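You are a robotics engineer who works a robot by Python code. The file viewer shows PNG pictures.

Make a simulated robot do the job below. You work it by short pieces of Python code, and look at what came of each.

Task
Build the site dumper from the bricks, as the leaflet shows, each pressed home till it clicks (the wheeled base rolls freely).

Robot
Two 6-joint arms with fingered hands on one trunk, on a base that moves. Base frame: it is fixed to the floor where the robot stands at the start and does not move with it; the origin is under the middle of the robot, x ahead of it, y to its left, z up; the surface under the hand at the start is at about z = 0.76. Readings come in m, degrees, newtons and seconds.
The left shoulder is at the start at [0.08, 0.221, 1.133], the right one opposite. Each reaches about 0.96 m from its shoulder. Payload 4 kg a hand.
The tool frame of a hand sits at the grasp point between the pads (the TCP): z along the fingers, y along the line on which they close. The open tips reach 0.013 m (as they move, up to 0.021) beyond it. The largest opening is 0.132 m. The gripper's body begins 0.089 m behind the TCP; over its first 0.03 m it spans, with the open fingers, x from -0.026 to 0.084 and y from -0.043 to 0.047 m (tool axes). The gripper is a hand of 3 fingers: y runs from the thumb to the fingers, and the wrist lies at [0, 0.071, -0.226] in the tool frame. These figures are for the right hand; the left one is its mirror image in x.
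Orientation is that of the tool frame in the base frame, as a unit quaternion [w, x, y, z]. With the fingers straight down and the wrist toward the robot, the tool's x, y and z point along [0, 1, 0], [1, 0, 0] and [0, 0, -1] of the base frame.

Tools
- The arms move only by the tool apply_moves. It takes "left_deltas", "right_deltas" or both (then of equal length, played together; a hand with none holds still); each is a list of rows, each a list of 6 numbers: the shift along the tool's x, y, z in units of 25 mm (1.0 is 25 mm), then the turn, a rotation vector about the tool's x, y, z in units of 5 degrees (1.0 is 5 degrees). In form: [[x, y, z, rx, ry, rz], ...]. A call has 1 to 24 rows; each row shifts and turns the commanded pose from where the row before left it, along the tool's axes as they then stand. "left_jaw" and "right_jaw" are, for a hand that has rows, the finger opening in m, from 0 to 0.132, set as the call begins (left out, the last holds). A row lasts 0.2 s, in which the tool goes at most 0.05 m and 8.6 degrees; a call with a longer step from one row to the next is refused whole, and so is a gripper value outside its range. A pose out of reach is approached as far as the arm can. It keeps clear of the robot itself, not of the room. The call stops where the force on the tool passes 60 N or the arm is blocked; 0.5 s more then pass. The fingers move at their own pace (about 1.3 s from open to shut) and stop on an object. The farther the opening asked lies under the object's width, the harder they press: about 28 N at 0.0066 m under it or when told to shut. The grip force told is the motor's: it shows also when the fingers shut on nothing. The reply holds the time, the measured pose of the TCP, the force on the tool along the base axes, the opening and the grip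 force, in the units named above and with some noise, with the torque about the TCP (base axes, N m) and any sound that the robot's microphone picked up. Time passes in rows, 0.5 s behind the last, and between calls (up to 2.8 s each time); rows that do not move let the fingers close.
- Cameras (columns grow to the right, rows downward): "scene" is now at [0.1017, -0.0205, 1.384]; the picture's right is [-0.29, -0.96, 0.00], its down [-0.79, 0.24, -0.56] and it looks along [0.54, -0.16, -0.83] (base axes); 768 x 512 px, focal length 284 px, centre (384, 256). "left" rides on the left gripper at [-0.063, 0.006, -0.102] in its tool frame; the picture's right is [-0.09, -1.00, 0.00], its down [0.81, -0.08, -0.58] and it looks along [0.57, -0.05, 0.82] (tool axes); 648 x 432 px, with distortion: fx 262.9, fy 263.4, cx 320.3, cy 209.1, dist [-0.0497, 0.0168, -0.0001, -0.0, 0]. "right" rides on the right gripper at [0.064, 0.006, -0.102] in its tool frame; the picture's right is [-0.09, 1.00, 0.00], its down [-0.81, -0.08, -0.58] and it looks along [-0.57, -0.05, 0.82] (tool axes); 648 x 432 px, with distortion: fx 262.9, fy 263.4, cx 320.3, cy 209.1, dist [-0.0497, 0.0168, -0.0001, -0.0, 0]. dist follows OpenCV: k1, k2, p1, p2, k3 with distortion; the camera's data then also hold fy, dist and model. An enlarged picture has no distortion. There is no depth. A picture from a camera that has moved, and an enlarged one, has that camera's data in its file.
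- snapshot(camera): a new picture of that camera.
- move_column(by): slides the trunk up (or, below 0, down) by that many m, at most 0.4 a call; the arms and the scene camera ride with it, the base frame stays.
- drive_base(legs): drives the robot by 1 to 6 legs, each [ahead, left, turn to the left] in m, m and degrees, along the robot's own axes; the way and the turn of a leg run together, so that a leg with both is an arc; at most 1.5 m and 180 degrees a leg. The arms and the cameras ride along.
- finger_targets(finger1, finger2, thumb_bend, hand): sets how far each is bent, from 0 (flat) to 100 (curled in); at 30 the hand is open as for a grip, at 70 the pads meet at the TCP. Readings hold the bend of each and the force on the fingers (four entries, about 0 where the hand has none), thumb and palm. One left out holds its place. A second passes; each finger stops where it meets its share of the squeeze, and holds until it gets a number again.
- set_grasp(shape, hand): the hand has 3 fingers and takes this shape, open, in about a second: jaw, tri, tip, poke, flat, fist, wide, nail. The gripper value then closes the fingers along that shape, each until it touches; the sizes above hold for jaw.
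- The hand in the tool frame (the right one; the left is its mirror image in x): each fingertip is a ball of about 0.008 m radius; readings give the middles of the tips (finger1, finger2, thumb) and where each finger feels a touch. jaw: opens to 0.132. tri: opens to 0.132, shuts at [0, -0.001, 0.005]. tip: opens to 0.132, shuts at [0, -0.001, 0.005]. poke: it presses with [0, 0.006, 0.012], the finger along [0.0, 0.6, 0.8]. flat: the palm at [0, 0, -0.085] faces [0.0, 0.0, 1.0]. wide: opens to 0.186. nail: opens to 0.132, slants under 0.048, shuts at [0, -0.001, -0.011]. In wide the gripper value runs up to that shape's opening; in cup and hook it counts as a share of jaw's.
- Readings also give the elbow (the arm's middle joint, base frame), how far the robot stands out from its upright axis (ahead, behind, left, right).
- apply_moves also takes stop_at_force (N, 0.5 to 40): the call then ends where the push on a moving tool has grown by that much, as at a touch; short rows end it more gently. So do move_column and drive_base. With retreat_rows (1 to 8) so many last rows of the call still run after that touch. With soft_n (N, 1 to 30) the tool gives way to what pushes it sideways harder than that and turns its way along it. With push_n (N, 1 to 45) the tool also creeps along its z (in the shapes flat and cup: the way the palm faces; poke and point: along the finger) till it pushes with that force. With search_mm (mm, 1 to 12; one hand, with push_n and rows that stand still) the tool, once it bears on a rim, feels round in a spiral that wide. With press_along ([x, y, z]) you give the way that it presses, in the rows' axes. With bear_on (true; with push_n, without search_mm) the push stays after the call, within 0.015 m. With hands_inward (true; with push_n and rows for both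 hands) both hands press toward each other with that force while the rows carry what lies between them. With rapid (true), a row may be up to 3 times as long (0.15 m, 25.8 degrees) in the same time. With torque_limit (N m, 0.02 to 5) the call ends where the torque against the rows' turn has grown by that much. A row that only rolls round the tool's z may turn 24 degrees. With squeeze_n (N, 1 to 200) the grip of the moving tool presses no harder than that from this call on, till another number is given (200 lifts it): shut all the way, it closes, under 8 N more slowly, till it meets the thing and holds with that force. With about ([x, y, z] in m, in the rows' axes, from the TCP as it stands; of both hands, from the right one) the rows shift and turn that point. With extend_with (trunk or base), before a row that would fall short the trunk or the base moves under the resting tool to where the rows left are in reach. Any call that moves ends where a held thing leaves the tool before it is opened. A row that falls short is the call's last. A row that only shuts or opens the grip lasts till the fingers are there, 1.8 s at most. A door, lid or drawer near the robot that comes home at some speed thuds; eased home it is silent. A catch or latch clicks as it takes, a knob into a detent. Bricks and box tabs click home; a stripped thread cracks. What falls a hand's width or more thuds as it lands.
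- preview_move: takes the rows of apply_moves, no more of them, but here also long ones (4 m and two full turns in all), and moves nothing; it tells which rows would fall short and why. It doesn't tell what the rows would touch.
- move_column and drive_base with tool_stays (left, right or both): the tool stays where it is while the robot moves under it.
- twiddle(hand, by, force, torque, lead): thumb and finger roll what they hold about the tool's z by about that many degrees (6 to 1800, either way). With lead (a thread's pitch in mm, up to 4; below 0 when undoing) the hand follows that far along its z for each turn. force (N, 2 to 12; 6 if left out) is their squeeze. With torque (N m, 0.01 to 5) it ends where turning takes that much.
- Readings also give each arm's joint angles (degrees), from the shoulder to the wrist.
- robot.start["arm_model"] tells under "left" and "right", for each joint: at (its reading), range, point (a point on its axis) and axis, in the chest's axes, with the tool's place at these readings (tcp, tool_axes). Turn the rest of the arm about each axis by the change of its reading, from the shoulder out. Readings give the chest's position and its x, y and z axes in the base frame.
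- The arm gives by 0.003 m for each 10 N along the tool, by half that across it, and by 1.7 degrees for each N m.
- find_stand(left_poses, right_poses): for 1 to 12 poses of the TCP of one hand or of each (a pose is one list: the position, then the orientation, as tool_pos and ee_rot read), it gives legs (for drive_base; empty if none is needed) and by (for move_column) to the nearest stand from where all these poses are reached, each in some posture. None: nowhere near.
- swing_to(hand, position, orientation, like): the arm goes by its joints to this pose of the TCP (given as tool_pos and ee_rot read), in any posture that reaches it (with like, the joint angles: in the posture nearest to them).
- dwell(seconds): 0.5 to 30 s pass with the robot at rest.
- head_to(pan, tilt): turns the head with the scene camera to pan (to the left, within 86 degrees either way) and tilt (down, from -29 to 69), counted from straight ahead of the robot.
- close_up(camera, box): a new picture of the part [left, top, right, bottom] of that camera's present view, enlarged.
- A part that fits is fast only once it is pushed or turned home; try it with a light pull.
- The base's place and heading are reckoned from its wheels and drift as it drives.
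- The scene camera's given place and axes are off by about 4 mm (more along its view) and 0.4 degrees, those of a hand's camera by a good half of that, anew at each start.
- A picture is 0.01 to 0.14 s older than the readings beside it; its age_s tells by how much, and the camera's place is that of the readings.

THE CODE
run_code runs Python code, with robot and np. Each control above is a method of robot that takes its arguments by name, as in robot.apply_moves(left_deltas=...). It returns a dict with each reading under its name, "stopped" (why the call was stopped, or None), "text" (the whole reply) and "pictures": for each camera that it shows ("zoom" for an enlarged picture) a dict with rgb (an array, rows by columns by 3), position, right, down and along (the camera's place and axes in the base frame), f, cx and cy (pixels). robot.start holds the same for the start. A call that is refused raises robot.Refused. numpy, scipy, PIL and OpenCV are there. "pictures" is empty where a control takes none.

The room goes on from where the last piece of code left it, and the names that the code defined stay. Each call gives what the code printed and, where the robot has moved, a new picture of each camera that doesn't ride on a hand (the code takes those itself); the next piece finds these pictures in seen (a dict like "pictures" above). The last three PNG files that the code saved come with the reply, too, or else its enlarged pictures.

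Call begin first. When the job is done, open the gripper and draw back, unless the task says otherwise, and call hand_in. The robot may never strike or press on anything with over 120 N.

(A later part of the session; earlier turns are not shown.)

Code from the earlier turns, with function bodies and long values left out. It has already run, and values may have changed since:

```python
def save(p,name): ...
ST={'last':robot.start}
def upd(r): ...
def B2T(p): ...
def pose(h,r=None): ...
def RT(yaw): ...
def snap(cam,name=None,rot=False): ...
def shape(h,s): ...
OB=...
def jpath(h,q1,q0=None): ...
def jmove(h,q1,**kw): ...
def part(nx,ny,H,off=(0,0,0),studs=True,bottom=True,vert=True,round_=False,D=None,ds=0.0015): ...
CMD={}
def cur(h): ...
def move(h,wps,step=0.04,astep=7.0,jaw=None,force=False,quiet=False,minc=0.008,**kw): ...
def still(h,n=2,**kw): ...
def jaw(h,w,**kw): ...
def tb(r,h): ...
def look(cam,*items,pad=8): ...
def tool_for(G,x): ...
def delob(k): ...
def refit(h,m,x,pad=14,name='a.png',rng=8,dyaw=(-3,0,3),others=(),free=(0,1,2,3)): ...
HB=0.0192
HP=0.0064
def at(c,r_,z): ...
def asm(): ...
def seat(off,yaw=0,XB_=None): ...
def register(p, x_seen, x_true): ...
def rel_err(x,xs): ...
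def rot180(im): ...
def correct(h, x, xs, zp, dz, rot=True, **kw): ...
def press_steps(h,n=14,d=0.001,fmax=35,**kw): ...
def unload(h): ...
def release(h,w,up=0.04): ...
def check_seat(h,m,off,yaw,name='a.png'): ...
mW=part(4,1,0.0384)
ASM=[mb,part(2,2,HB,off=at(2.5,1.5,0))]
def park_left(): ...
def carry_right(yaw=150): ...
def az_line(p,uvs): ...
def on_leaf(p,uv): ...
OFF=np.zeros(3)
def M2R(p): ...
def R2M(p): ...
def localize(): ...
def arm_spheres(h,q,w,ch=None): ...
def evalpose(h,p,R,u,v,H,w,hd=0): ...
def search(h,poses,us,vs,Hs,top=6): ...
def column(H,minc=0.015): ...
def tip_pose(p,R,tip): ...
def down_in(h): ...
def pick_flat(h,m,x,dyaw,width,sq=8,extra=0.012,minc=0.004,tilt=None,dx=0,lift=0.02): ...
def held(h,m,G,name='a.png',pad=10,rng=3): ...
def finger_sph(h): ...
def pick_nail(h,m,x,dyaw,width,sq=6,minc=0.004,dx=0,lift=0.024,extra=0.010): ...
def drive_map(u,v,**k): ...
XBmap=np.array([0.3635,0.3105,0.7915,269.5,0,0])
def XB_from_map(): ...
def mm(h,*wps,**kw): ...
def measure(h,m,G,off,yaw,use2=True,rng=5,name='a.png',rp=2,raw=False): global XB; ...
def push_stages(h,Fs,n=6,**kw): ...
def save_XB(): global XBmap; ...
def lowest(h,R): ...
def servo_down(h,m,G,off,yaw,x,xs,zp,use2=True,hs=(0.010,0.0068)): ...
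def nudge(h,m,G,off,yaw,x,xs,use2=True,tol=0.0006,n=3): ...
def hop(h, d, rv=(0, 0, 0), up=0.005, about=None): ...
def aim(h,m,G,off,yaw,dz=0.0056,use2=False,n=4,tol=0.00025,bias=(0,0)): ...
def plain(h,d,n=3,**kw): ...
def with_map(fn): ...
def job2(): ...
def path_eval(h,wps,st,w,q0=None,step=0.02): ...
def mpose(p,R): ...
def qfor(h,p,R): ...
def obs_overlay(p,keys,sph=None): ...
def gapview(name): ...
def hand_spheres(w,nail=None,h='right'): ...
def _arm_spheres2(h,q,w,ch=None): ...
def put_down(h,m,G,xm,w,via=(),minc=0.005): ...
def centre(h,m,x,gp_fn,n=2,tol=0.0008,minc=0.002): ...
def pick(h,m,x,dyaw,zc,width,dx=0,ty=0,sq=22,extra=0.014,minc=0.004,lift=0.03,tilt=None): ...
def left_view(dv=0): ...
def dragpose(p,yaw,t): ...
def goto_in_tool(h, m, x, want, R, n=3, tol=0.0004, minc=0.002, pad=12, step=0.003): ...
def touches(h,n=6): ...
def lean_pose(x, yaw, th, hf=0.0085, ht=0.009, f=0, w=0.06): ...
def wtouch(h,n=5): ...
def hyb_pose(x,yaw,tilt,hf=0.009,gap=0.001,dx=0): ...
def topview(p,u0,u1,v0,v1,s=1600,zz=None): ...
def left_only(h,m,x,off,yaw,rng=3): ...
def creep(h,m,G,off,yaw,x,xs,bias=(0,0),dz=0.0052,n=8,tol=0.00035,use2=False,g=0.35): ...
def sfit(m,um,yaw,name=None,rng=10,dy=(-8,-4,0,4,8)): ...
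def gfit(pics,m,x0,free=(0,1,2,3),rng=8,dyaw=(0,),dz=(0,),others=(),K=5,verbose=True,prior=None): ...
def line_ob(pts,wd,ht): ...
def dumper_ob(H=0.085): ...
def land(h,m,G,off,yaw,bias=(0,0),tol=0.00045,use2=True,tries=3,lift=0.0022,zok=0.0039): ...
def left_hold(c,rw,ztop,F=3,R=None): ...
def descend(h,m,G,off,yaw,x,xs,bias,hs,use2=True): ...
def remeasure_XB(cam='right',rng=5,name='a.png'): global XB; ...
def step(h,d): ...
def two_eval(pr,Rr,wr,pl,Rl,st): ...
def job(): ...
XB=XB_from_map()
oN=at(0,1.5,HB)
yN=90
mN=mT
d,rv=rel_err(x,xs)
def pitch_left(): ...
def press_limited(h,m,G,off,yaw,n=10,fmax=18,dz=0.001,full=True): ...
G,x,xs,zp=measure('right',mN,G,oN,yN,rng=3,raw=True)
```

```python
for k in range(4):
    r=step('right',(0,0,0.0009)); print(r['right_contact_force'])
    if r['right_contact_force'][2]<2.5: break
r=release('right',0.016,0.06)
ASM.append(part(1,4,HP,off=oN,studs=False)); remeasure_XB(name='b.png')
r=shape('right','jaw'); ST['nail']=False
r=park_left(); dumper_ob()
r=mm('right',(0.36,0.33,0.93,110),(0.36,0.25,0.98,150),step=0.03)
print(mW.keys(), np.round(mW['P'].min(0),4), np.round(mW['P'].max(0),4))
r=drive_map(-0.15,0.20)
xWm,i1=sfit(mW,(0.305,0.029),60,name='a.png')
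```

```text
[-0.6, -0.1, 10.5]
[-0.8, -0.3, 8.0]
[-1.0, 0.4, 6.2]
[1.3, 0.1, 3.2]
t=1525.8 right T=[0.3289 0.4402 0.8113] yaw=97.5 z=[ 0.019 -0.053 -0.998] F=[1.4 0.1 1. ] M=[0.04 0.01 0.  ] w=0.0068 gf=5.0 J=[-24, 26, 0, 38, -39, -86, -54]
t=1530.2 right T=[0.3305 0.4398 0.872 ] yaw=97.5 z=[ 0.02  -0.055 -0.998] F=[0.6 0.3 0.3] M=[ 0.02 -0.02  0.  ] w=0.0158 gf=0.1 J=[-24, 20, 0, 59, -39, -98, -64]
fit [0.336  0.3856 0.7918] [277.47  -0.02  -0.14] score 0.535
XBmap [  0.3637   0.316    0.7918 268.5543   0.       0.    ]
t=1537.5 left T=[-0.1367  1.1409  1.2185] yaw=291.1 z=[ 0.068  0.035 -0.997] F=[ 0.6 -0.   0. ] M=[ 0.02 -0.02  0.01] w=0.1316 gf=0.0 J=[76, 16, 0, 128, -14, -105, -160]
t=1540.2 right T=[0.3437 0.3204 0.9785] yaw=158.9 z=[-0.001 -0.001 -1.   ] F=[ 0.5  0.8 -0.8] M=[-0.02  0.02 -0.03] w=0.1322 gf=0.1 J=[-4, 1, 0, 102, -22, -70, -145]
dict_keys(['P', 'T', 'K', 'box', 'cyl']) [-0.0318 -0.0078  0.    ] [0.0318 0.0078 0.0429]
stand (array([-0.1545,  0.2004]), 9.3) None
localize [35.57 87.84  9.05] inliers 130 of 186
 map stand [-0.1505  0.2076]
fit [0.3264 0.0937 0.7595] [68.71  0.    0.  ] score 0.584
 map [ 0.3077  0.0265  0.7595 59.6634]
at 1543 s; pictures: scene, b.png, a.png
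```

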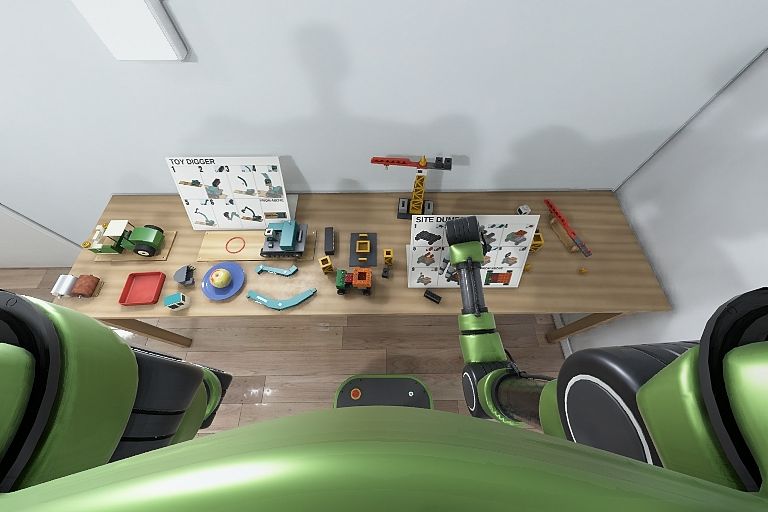

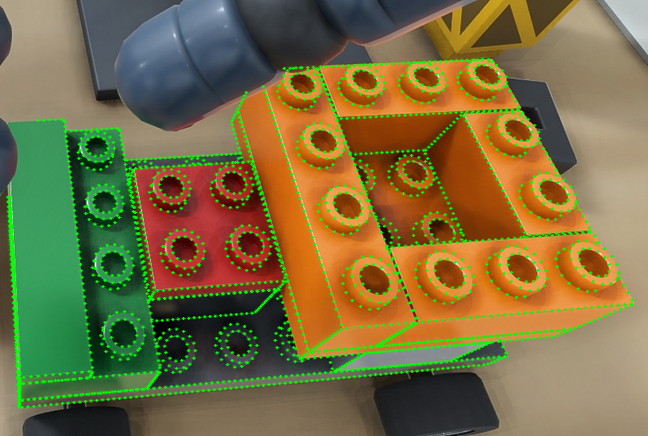

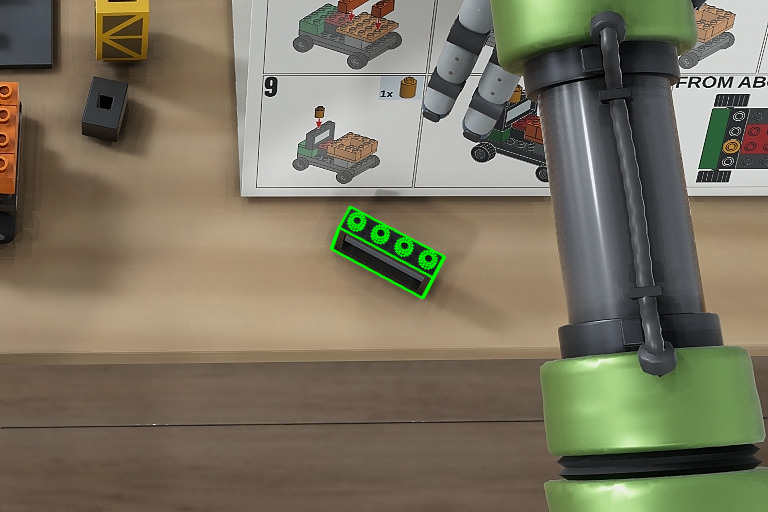

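```python
import inspect
print(OB['window'],OB['leaflet'])
print(mW['box'],mW['cyl'],xWm)
snap('scene','s.png',True); snap('right','r.png',True)
```

```text
[[ 0.2959 -0.0027  0.7595]
 [ 0.2959 -0.0027  0.7681]
 [ 0.2959 -0.0027  0.7767]
 [ 0.2959 -0.0027  0.7853]
 [ 0.2959 -0.0027  0.7939]
 [ 0.2959 -0.0027  0.8025]
 [ 0.289   0.0013  0.7595]
 [ 0.289   0.0013  0.7681]
 [ 0.289   0.0013  0.7767]
 [ 0.289   0.0013  0.7853]
 [ 0.289   0.0013  0.7939]
 [ 0.289   0.0013  0.8025]
 [ 0.2821  0.0053  0.7595]
 [ 0.2821  0.0053  0.7681]
 [ 0.2821  0.0053  0.7767]
 [ 0.2821  0.0053  0.7853]
 [ 0.2821  0.0053  0.7939]
 [ 0.2821  0.0053  0.8025]
 [ 0.2999  0.0042  0.7595]
 [ 0.2999  0.0042  0.7681]
 [ 0.2999  0.0042  0.7767]
 [ 0.2999  0.0042  0.7853]
 [ 0.2999  0.0042  0.7939]
 [ 0.2999  0.0042  0.8025]
 [ 0.293   0.0082  0.7595]
 [ 0.293   0.0082  0.8025]
 [ 0.2861  0.0122  0.7595]
 [ 0.2861  0.0122  0.7681]
 [ 0.2861  0.0122  0.7767]
 [ 0.2861  0.0122  0.7853]
 [ 0.2861  0.0122  0.7939]
 [ 0.2861  0.0122  0.8025]
 [ 0.3039  0.0111  0.7595]
 [ 0.3039  0.0111  0.7681]
 [ 0.3039  0.0111  0.7767]
 [ 0.3039  0.0111  0.7853]
 [ 0.3039  0.0111  0.7939]
 [ 0.3039  0.0111  0.8025]
 [ 0.297   0.0151  0.7595]
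 [ 0.297   0.0151  0.8025]
 [ 0.2901  0.0191  0.7595]
 [ 0.2901  0.0191  0.7681]
 [ 0.2901  0.0191  0.7767]
 [ 0.2901  0.0191  0.7853]
 [ 0.2901  0.0191  0.7939]
 [ 0.2901  0.0191  0.8025]
 [ 0.3079  0.0181  0.7595]
 [ 0.3079  0.0181  0.7681]
 [ 0.3079  0.0181  0.7767]
 [ 0.3079  0.0181  0.7853]
 [ 0.3079  0.0181  0.7939]
 [ 0.3079  0.0181  0.8025]
 [ 0.301   0.0221  0.7595]
 [ 0.301   0.0221  0.8025]
 [ 0.2941  0.0261  0.7595]
 [ 0.2941  0.0261  0.7681]
 [ 0.2941  0.0261  0.7767]
 [ 0.2941  0.0261  0.7853]
 [ 0.2941  0.0261  0.7939]
 [ 0.2941  0.0261  0.8025]
 [ 0.3119  0.025   0.7595]
 [ 0.3119  0.025   0.7681]
 [ 0.3119  0.025   0.7767]
 [ 0.3119  0.025   0.7853]
 [ 0.3119  0.025   0.7939]
 [ 0.3119  0.025   0.8025]
 [ 0.305   0.029   0.7595]
 [ 0.305   0.029   0.8025]
 [ 0.2981  0.033   0.7595]
 [ 0.2981  0.033   0.7681]
 [ 0.2981  0.033   0.7767]
 [ 0.2981  0.033   0.7853]
 [ 0.2981  0.033   0.7939]
 [ 0.2981  0.033   0.8025]
 [ 0.3159  0.0319  0.7595]
 [ 0.3159  0.0319  0.7681]
 [ 0.3159  0.0319  0.7767]
 [ 0.3159  0.0319  0.7853]
 [ 0.3159  0.0319  0.7939]
 [ 0.3159  0.0319  0.8025]
 [ 0.309   0.0359  0.7595]
 [ 0.309   0.0359  0.8025]
 [ 0.3021  0.0399  0.7595]
 [ 0.3021  0.0399  0.7681]
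 [ 0.3021  0.0399  0.7767]
 [ 0.3021  0.0399  0.7853]
 [ 0.3021  0.0399  0.7939]
 [ 0.3021  0.0399  0.8025]
 [ 0.3199  0.0389  0.7595]
 [ 0.3199  0.0389  0.7681]
 [ 0.3199  0.0389  0.7767]
 [ 0.3199  0.0389  0.7853]
 [ 0.3199  0.0389  0.7939]
 [ 0.3199  0.0389  0.8025]
 [ 0.313   0.0429  0.7595]
 [ 0.313   0.0429  0.8025]
 [ 0.3061  0.0469  0.7595]
 [ 0.3061  0.0469  0.7681]
 [ 0.3061  0.0469  0.7767]
 [ 0.3061  0.0469  0.7853]
 [ 0.3061  0.0469  0.7939]
 [ 0.3061  0.0469  0.8025]
 [ 0.3239  0.0458  0.7595]
 [ 0.3239  0.0458  0.7681]
 [ 0.3239  0.0458  0.7767]
 [ 0.3239  0.0458  0.7853]
 [ 0.3239  0.0458  0.7939]
 [ 0.3239  0.0458  0.8025]
 [ 0.317   0.0498  0.7595]
 [ 0.317   0.0498  0.8025]
 [ 0.3101  0.0538  0.7595]
 [ 0.3101  0.0538  0.7681]
 [ 0.3101  0.0538  0.7767]
 [ 0.3101  0.0538  0.7853]
 [ 0.3101  0.0538  0.7939]
 [ 0.3101  0.0538  0.8025]
 [ 0.3279  0.0527  0.7595]
 [ 0.3279  0.0527  0.7681]
 [ 0.3279  0.0527  0.7767]
 [ 0.3279  0.0527  0.7853]
 [ 0.3279  0.0527  0.7939]
 [ 0.3279  0.0527  0.8025]
 [ 0.321   0.0567  0.7595]
 [ 0.321   0.0567  0.7681]
 [ 0.321   0.0567  0.7767]
 [ 0.321   0.0567  0.7853]
 [ 0.321   0.0567  0.7939]
 [ 0.321   0.0567  0.8025]
 [ 0.3141  0.0607  0.7595]
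 [ 0.3141  0.0607  0.7681]
 [ 0.3141  0.0607  0.7767]
 [ 0.3141  0.0607  0.7853]
 [ 0.3141  0.0607  0.7939]
 [ 0.3141  0.0607  0.8025]] [[ 0.354   0.118   0.76  ]
 [ 0.3578  0.118   0.767 ]
 [ 0.3616  0.118   0.7739]
 ...
 [ 0.4756 -0.3     0.9452]
 [ 0.4728 -0.3     0.9526]
 [ 0.47   -0.3     0.96  ]]
[(array([-0.0318, -0.0078,  0.    ]), array([0.0318, 0.0078, 0.0384]))] [(np.float64(-0.024), np.float64(0.0), np.float64(0.037399999999999996), np.float64(0.042899999999999994), 0.0047), (np.float64(-0.008), np.float64(0.0), np.float64(0.037399999999999996), np.float64(0.042899999999999994), 0.0047), (np.float64(0.008), np.float64(0.0), np.float64(0.037399999999999996), np.float64(0.042899999999999994), 0.0047), (np.float64(0.024), np.float64(0.0), np.float64(0.037399999999999996), np.float64(0.042899999999999994), 0.0047)] [ 0.3077  0.0265  0.7595 59.6634]
at 1543 s; pictures: s.png, r.png
```

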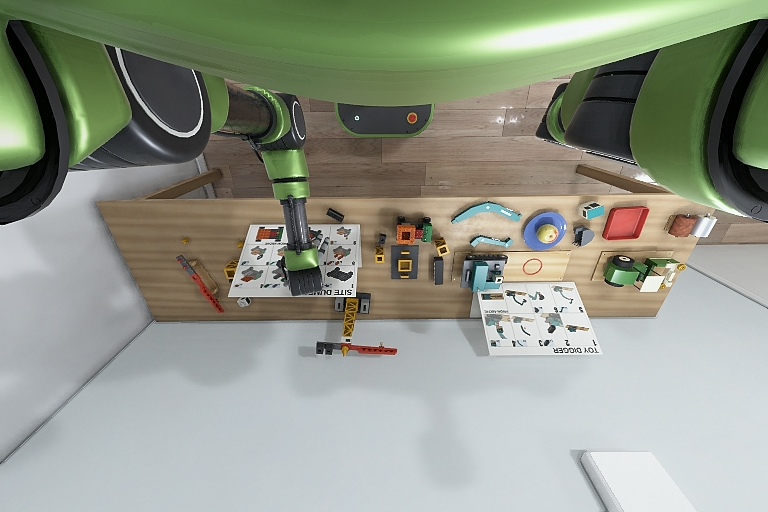

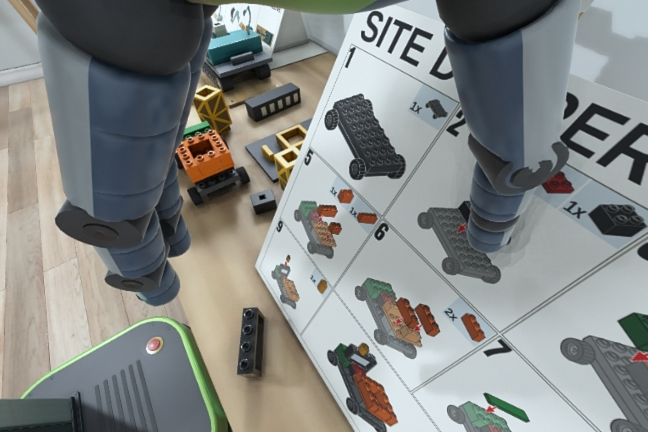

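```python
a=robot.close_up(camera='right',box=[648-350,432-330,648-250,432-230])['pictures']['zoom']['rgb']
b=robot.close_up(camera='right',box=[648-430,432-432,648-300,432-320])['pictures']['zoom']['rgb']
c=robot.close_up(camera='right',box=[648-300,432-395,648-200,432-295])['pictures']['zoom']['rgb']
save(dict(rgb=rot180(a)),'a.png');save(dict(rgb=rot180(b)),'b.png');save(dict(rgb=rot180(c)),'c.png')
```

```text
at 1543 s; pictures: a.png, b.png, c.png
```

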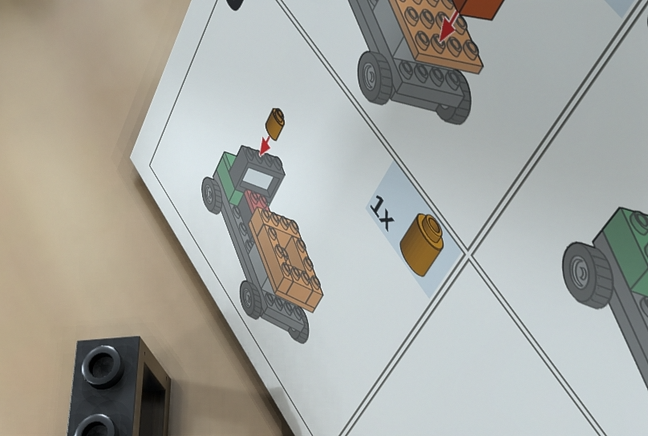

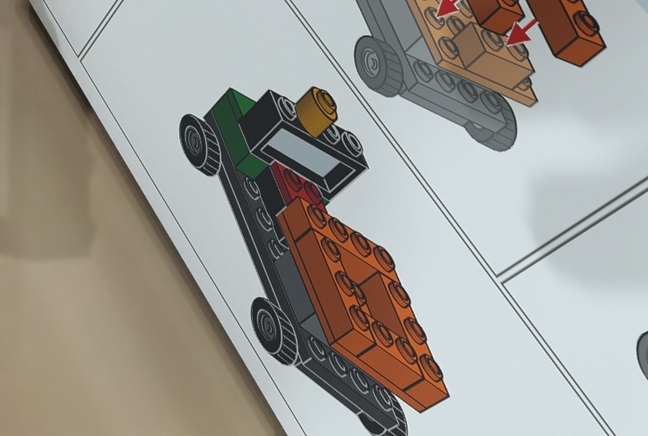

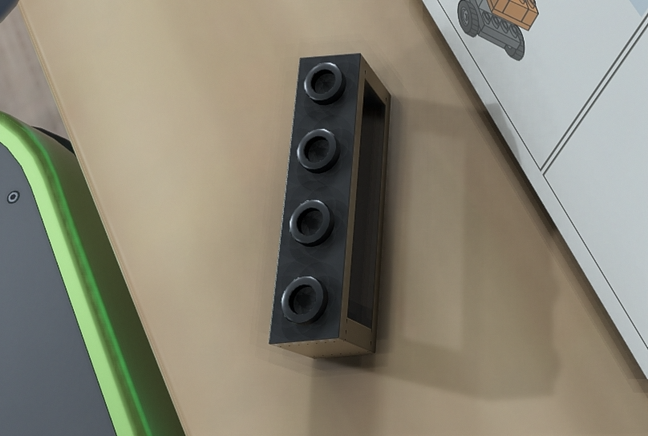

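```python
r=mm('right',(0.29,0.0,0.95,150),(0.22,0.06,0.87,150)); r=still('right')
x=np.r_[M2R(xWm[:3]),xWm[3]+OFF[2],0,0]
x,z=refit('right',mW,x,name='a.png'); save(dict(rgb=rot180(z['rgb'])),'b.png')
snap('right','r.png',True)
print(R2M(x[:3]),x[3]-OFF[2])
```

```text
t=1544.7 right T=[0.2323 0.1121 0.8698] yaw=159.0 z=[-0.002 -0.004 -1.   ] F=[ 0.3 -0.1  0.6] M=[-0.02  0.01 -0.01] w=0.1322 gf=0.1 J=[-26, -19, 0, 102, -36, -64, -114]
fit [0.3248 0.0901 0.7584] [68.75  0.    0.  ] score 0.581
[0.3055 0.0233 0.7584] 59.69633024989141
at 1545 s; pictures: scene, a.png, b.png, r.png
```

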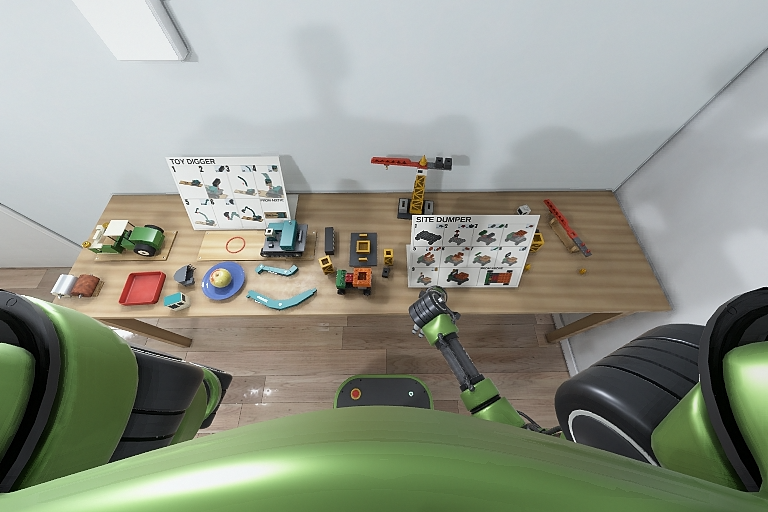

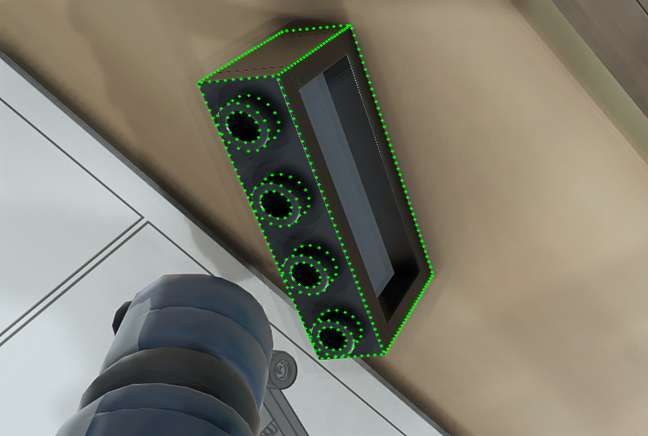

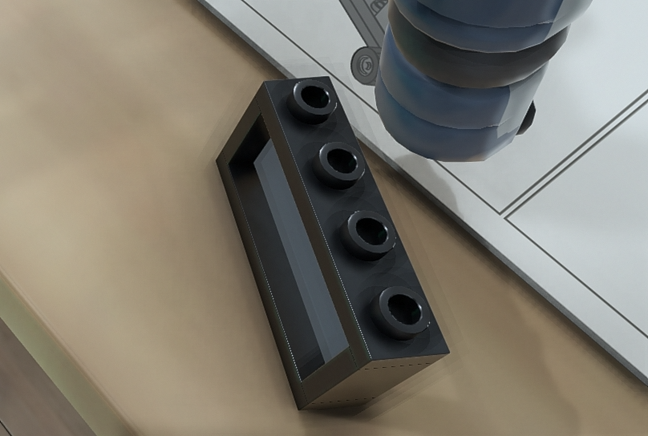

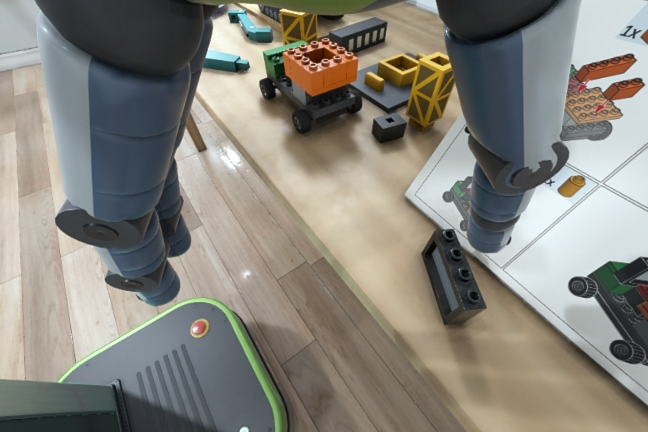

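```python
delob('window')
r=jaw('right',0.035); r=still('right',3)
r=mm('right',(0.3055,0.0233,0.86,150))
x,z=refit('right',mW,x,name='a.png')
G=pick('right',mW,x,90,0.0352,0.0156,sq=20)
snap('right','r.png',True)
```

```text
t=1549.5 right T=[0.3255 0.0924 0.8607] yaw=159.0 z=[ 0.  0. -1.] F=[0.4 0.1 0. ] M=[0.01 0.01 0.01] w=0.036 gf=0.1 J=[-13, -8, 0, 91, -32, -56, -125]
fit [0.3255 0.0897 0.7599] [68.84  0.    0.  ] score 0.583
fit [0.3246 0.0903 0.7587] [68.85  0.    0.  ] score 0.575
t=1553.3 right T=[0.3263 0.0889 0.8001] yaw=159.0 z=[-0.059  0.02  -0.998] F=[ 0.2 -0.4  0.3] M=[ 0.02 -0.02 -0.02] w=0.0293 gf=0.1 J=[-11, -3, 0, 77, -31, -49, -123]
fit [0.3252 0.0891 0.7595] [68.87  0.    0.  ] score 0.563
 centre err mm [-0.9  0.5  0.5]
fit [0.3247 0.0892 0.7596] [68.96  0.    0.  ] score 0.562
 centre err mm [-0.4 -0.3  0.9]
t=1556.5 right T=[0.3256 0.0897 0.7985] yaw=159.0 z=[-0.057  0.024 -0.998] F=[-0.6  0.9  0. ] M=[-0.04 -0.02  0.  ] w=0.0145 gf=19.5 J=[-11, -4, 0, 77, -31, -49, -123]
  tips [[0.0118, 0.0127, 0.0056], [-0.0126, 0.0127, 0.0049], [-0.0001, -0.0146, 0.0023]] forces [9.4, 9.4, 0.0, 0.0, 19.0, 0.1] touch [[0.0122, 0.0062, 0.0041], [-0.0117, 0.0071, 0.0039], [0.0001, -0.009, 0.0038]]
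t=1557.8 right T=[0.3272 0.0868 0.8287] yaw=159.0 z=[-0.057  0.024 -0.998] F=[-0.6  0.2  0.1] M=[ 0.    0.03 -0.03] w=0.0145 gf=20.2 J=[-11, -5, 0, 84, -29, -53, -127]
fit [0.3272 0.0887 0.7914] [68.99  0.08 -1.3 ] score 0.582
 in hand [-0.0001 -0.0033  0.0373] up [ 0.012  0.081 -0.997] X [-1.    -0.    -0.012]
at 1558 s; pictures: scene, a.png, b.png, r.png
```

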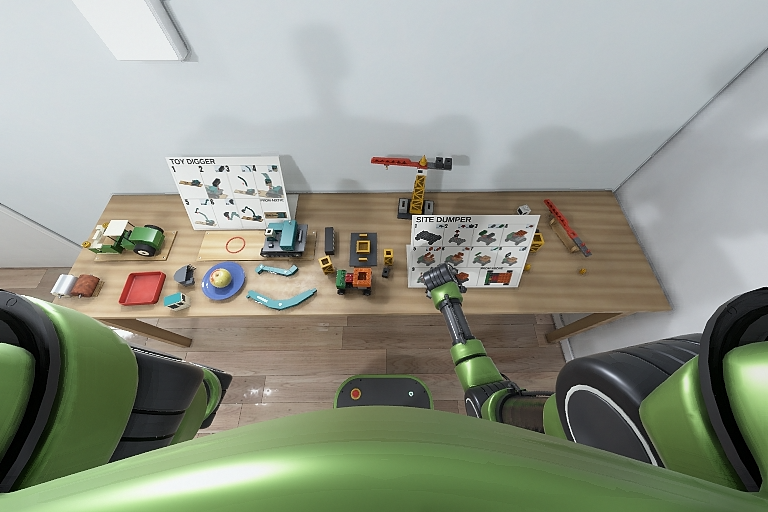

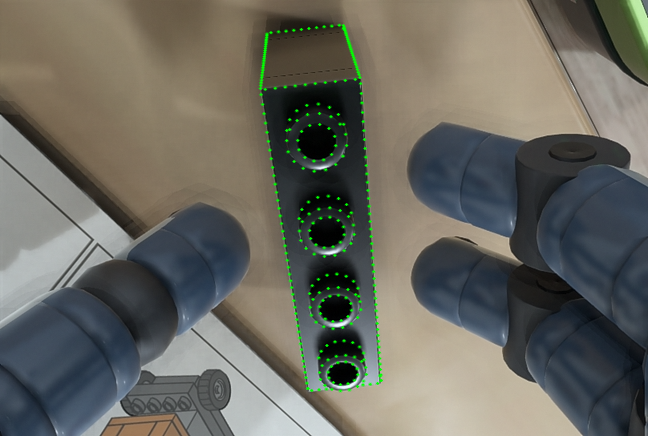

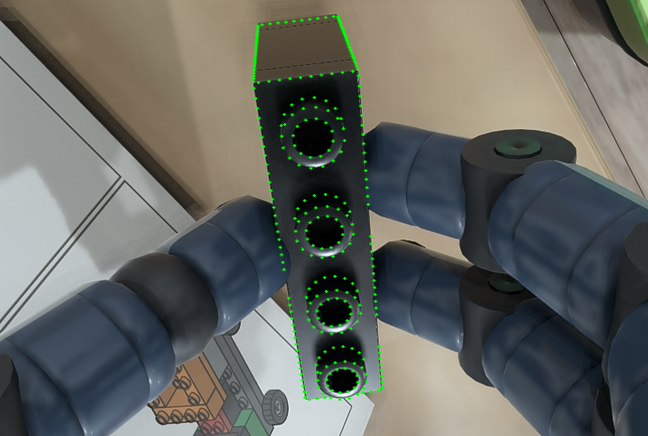

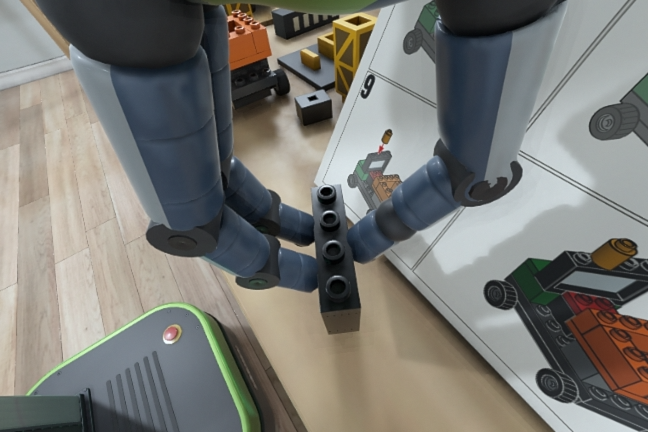

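```python
r=mm('right',(0.29,0.03,0.95,150),(0.28,0.06,1.08,150))
r=drive_map(-0.15,0.315)
r=column(1.50)
XB=XB_from_map(); print(XB)
tb(still('right'),'right')
q=qfor('right',(0.366,0.28,1.0),RT(270)); print(q)
```

```text
t=1560.7 right T=[0.294  0.1235 1.0788] yaw=158.9 z=[ 0.001  0.001 -1.   ] F=[0.2 0.5 0.3] M=[ 0.03 -0.   -0.02] w=0.014 gf=19.9 J=[-21, -6, 0, 128, -30, -93, -138]
stand (array([-0.1702,  0.3033]), 9.200000000000001) None
localize [35.77 88.83  9.21] inliers 139 of 203
 map stand [-0.149   0.3124]
chest 1.4996 None
[  0.3354   0.389    0.7918 277.7649   0.       0.    ]
t=1564.5 right T=[0.2772 0.2278 1.0408] yaw=159.1 z=[-0.004  0.002 -1.   ] F=[0.2 0.5 0.4] M=[-0.02 -0.02  0.01] w=0.014 gf=19.8 J=[-21, -7, 0, 128, -30, -93, -138]
[-15.0487  12.2726   0.      98.1292  38.7112 -96.3181 114.4726]
at 1565 s; pictures: scene, 4358_zoom.png
```

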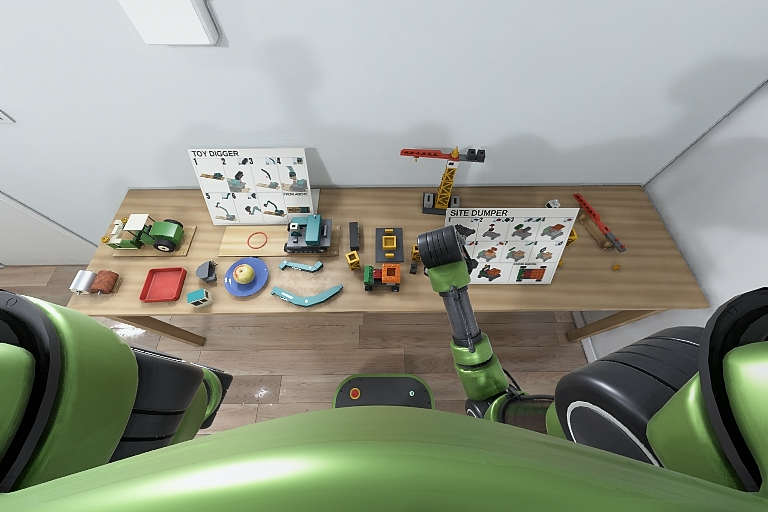

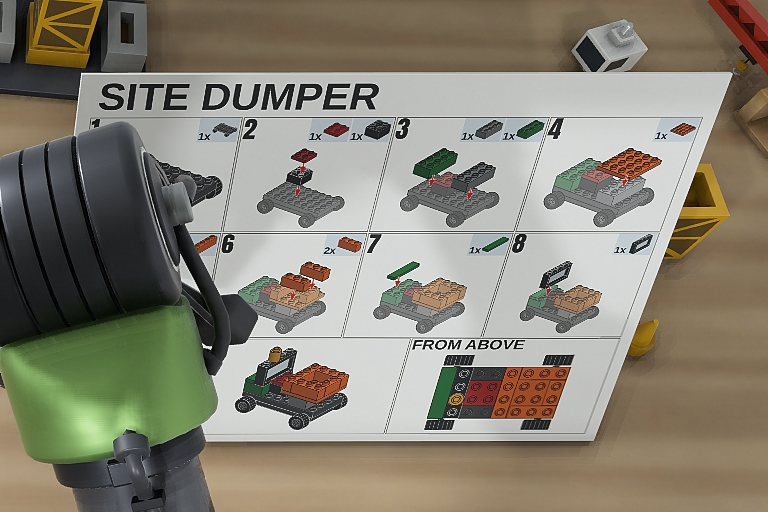

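```python
r=mm('right',(0.33,0.22,1.04,150))
W=jpath('right',q); P=np.array([R2M(B2T(w[0])) for w in W]); print(P[::max(1,len(P)//10)], P[:,2].min())
r=jmove('right',q); r=still('right')
G,x,z=held('right',mW,G,'b.png')
snap('right','r.png',True)
```

```text
t=1565.6 right T=[0.3157 0.285  1.039 ] yaw=159.1 z=[-0.004  0.002 -1.   ] F=[ 0.4 -0.4  0. ] M=[ 0.01 -0.01 -0.02] w=0.014 gf=20.2 J=[-25, 3, 0, 117, -32, -94, -134]
[[0.3308 0.227  1.0381]
 [0.3529 0.2754 1.0376]
 [0.3807 0.31   1.0481]
 [0.4111 0.3269 1.0618]
 [0.4393 0.3265 1.0711]
 [0.4598 0.3131 1.0706]
 [0.4677 0.2936 1.0591]
 [0.4599 0.276  1.0392]
 [0.4362 0.2666 1.0176]
 [0.4    0.2692 1.0025]] 0.9996529894058684
t=1577.3 right T=[0.344  0.3545 0.9998] yaw=279.0 z=[-0.001  0.004 -1.   ] F=[ 0.7  0.1 -0.4] M=[ 0.04 -0.04 -0.05] w=0.0142 gf=19.7 J=[-15, 12, 0, 99, 39, -96, 114]
fit [0.3426 0.3578 0.962 ] [-171.01    3.67    0.62] score 0.577
 in hand [ 0.0004 -0.003   0.037 ] up [ 0.003  0.062 -0.998] X [-1.    -0.002 -0.004]
at 1578 s; pictures: scene, b.png, r.png
```

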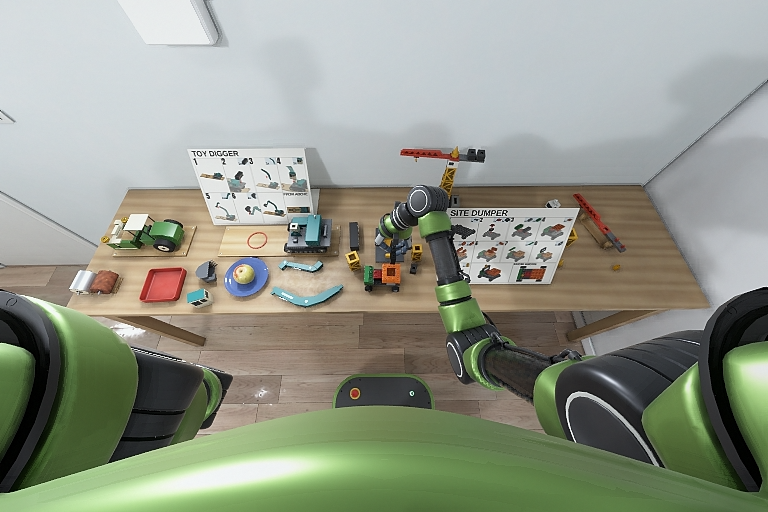

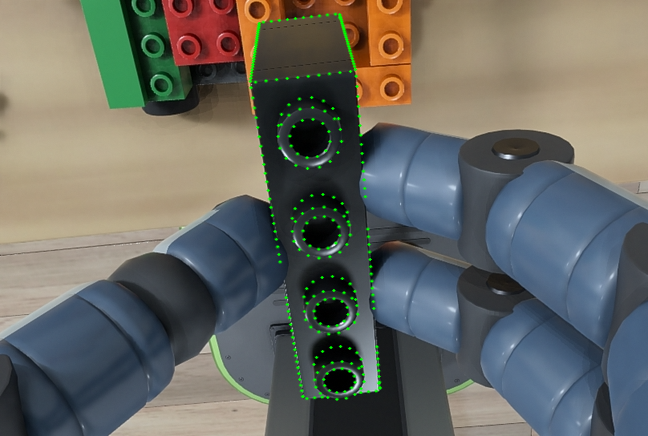

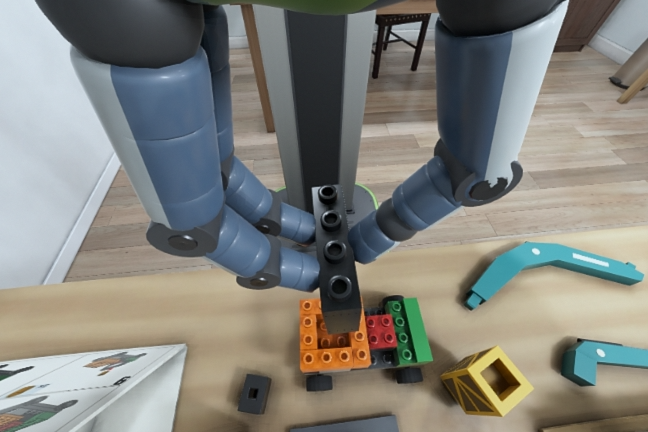

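```python
oN=at(1,1.5,HB); yN=-90
remeasure_XB('right',rng=8,name=None); print(XB,XBmap)
xs=seat(oN,yN); p,R=tool_for(G,xs); print(R2M(B2T(p)),R)
delob('dumper')
r=move('right',[(p+[0,0,0.09],R),(p+[0,0,0.04],R)],step=0.015); r=still('right')
r=left_view(0.02); r=still('left')
G,x,xs,zp=measure('right',mW,G,oN,yN,rng=8)
snap('left','l.png',True)
```

```text
fit [0.3395 0.3903 0.7914] [277.75   0.06   0.14] score 0.506
XBmap [  0.3681   0.3167   0.7914 268.5411   0.       0.    ]
[  0.3395   0.3903   0.7914 277.7518   0.0561   0.1379] [  0.3681   0.3167   0.7914 268.5411   0.       0.    ]
[0.3687 0.3559 0.8478] [[ 0.9904 -0.1378 -0.0071]
 [-0.138  -0.9886 -0.0599]
 [ 0.0012  0.0603 -0.9982]]
t=1580.6 right T=[0.3349 0.4301 0.8883] yaw=277.9 z=[ 0.014 -0.058 -0.998] F=[-0.8 -0.9  0.7] M=[0.02 0.02 0.  ] w=0.0142 gf=20.1 J=[-25, 16, 0, 75, 33, -75, 112]
t=1585.3 left T=[0.2335 0.5547 0.8613] yaw=224.3 z=[ 0.295 -0.303 -0.906] F=[-0.6  0.2  0.7] M=[0.03 0.02 0.  ] w=0.1316 gf=0.1 J=[0, -20, 0, 105, -9, -39, -131]
fit [0.3396 0.3904 0.7915] [277.79   0.19   0.15] score 0.509
 one view : d mm [ 0.78  1.11 39.52] rot [ 0.17 -0.34  0.35] score 0.567
fit [0.3403 0.3906 0.791 ] [277.92  -0.15   0.5 ] score 0.497
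 two views: d mm [ 0.47  0.86 39.62] rot [-0.19  0.07  0.42]
at 1586 s; pictures: scene, a.png, l.png
```

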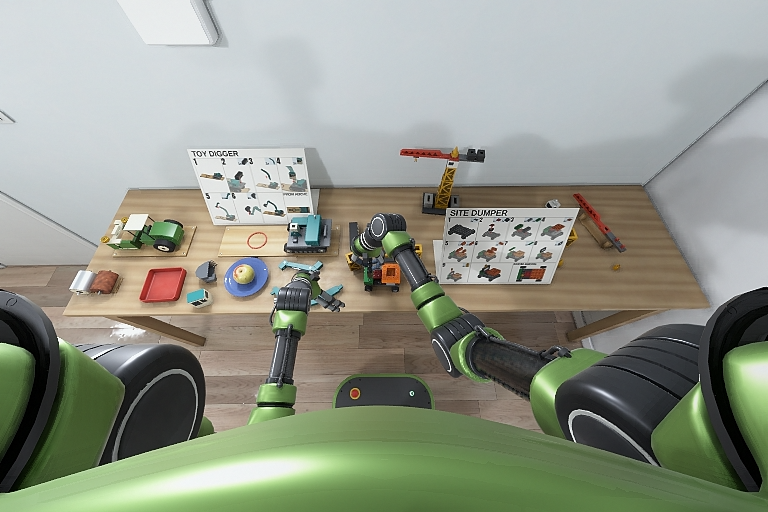

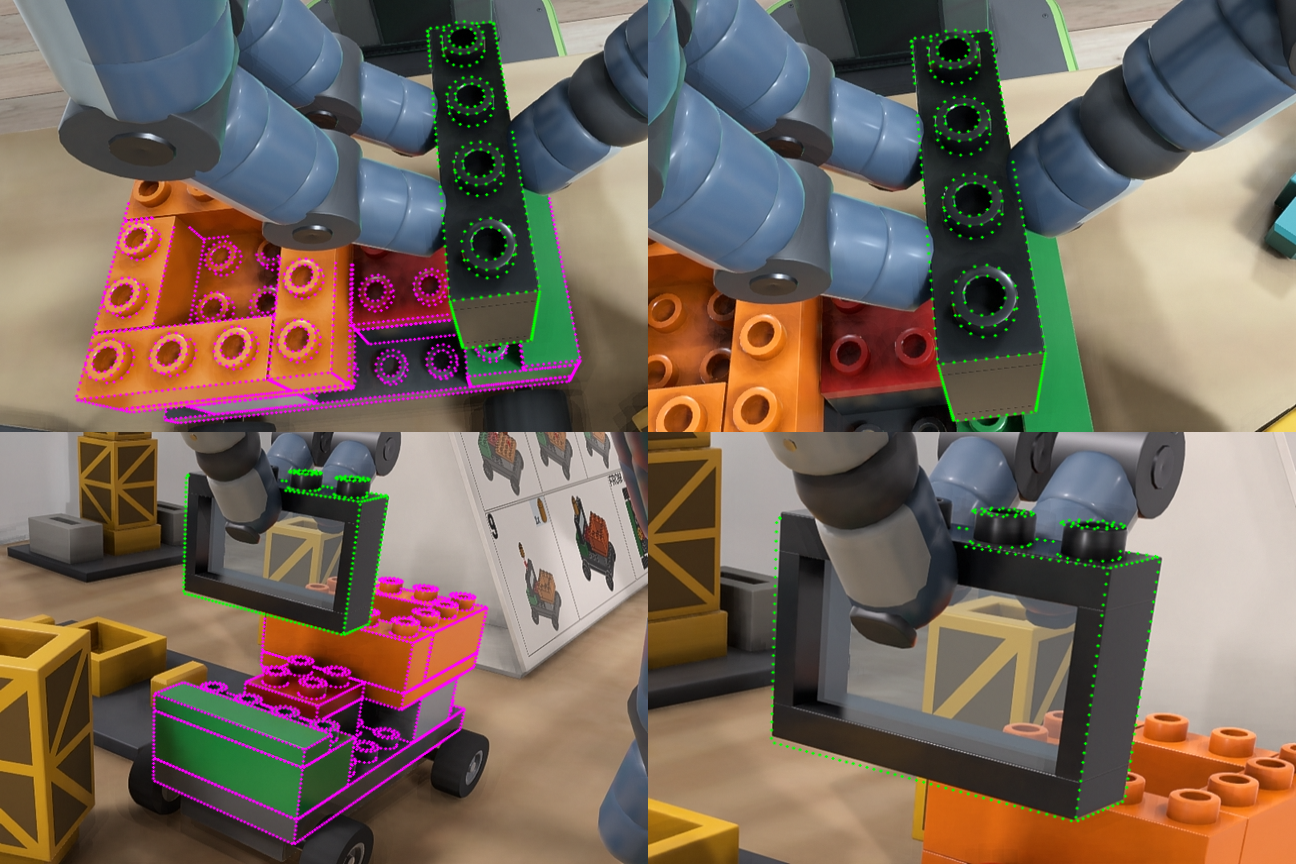

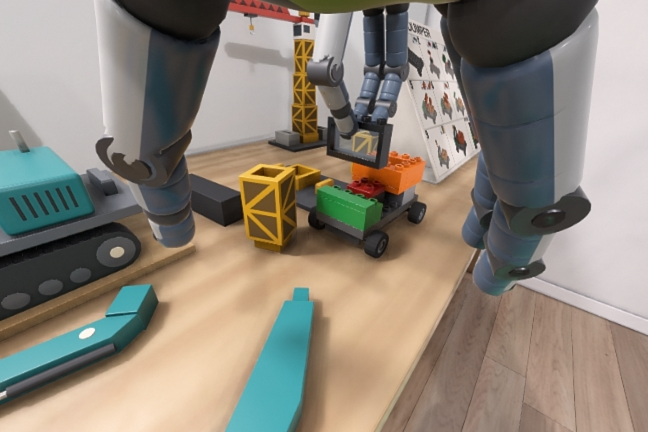

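```python
G,x,xs=descend('right',mW,G,oN,yN,x,xs,np.zeros(2),[0.022,0.012,0.0085])
G,x,xs=creep('right',mW,G,oN,yN,x,xs,dz=0.008,use2=True,tol=0.0003)
G,x,xs,zp=measure('right',mW,G,oN,yN,rng=3,raw=True)
```

```text
fit [0.3388 0.3899 0.7928] [277.73   0.21   0.03] score 0.502
 one view : d mm [-1.19 -0.67 22.29] rot [-0.02 -0.21 -0.23] score 0.580
fit [0.3403 0.3906 0.7911] [277.85  -0.18   0.41] score 0.492
 two views: d mm [-1.52 -0.92 22.44] rot [-0.35  0.24 -0.14]
fit [0.3393 0.3908 0.7918] [277.71   0.2    0.16] score 0.495
 one view : d mm [-1.51 -1.02 11.67] rot [-4.6   0.58 -0.98] score 0.584
fit [0.3404 0.3904 0.791 ] [277.9   -0.16   0.38] score 0.477
 two views: d mm [-1.46 -1.33 12.11] rot [-4.8   0.69 -0.49]
fit [0.3391 0.3905 0.7918] [277.74   0.3    0.17] score 0.481
 one view : d mm [ 1.02 -1.22  8.82] rot [-0.42 -0.32 -0.21] score 0.599
fit [0.3404 0.3905 0.791 ] [277.91  -0.14   0.38] score 0.475
 two views: d mm [ 0.97 -1.45  9.08] rot [-0.63 -0.14  0.05]
fit [0.3398 0.3903 0.7917] [277.6    0.18   0.11] score 0.484
 one view : d mm [ 0.9  -1.06  8.34] rot [-0.05 -0.53 -0.08] score 0.595
fit [0.3407 0.39   0.7907] [277.85  -0.21   0.44] score 0.474
 two views: d mm [ 0.74 -1.27  8.61] rot [-0.22 -0.22  0.21]
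fit [0.3404 0.3898 0.7929] [277.69   0.22   0.06] score 0.490
 one view : d mm [-0.4   0.59  7.2 ] rot [-0.07 -0.56 -0.03] score 0.603
fit [0.3404 0.3902 0.7909] [277.88  -0.17   0.41] score 0.468
 two views: d mm [-0.86  0.54  7.04] rot [-0.06 -0.05  0.09]
fit [0.3406 0.3906 0.7913] [277.74   0.17   0.06] score 0.492
 one view : d mm [-0.19 -0.22  7.38] rot [-0.16 -0.59 -0.04] score 0.596
fit [0.3405 0.3904 0.7912] [278.     0.16   0.34] score 0.465
 two views: d mm [-0.12 -0.37  7.51] rot [-0.3  -0.65  0.12]
fit [0.3407 0.3904 0.7912] [277.75   0.16   0.05] score 0.487
 one view : d mm [-0.36  0.26  7.75] rot [ 0.22 -0.25 -0.3 ] score 0.597
fit [0.3403 0.3906 0.7911] [277.92  -0.1    0.37] score 0.474
 two views: d mm [-0.28 -0.33  8.  ] rot [-0.48 -0.26 -0.03]
fit [0.3399 0.3915 0.7926] [277.75   0.26   0.03] score 0.488
 one view : d mm [0.37 0.76 7.93] rot [ 0.23 -0.26 -0.29] score 0.597
fit [0.3403 0.3905 0.7911] [277.89  -0.15   0.36] score 0.476
 two views: d mm [ 0.5  -0.09  8.31] rot [-0.86 -0.32 -0.04]
fit [0.3386 0.389  0.7929] [277.7    0.16   0.03] score 0.491
 one view : d mm [1.4  1.64 7.14] rot [ 1.76 -1.89  0.24] score 0.584
fit [0.3405 0.3904 0.791 ] [277.9   -0.15   0.4 ] score 0.464
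 two views: d mm [1.05 1.41 7.26] rot [ 1.54 -1.41  0.46]
fit [0.3392 0.3901 0.7915] [277.71   0.3    0.01] score 0.486
 one view : d mm [0.65 1.15 7.15] rot [ 1.74 -1.91  0.26] score 0.592
fit [0.3403 0.3908 0.7912] [277.99   0.19   0.4 ] score 0.468
 two views: d mm [0.61 1.09 7.04] rot [ 1.68 -1.93  0.31]
fit [0.3394 0.3901 0.7914] [277.71   0.29   0.02] score 0.493
 one view : d mm [0.44 0.65 7.53] rot [ 1.85 -1.88  0.29] score 0.582
fit [0.3404 0.3906 0.791 ] [277.9   -0.15   0.4 ] score 0.473
 two views: d mm [ 0.67 -0.3   7.91] rot [ 0.59 -2.04  0.3 ]
fit [0.3394 0.3901 0.7914] [277.71   0.26   0.01] score 0.491
 one view : d mm [1.83 0.01 8.21] rot [ 0.9  -3.24  0.05] score 0.575
fit [0.3403 0.3907 0.791 ] [277.91  -0.13   0.42] score 0.473
 two views: d mm [ 0.65 -0.29  7.89] rot [ 0.61 -2.03  0.3 ]
at 1597 s; pictures: scene, a.png
```

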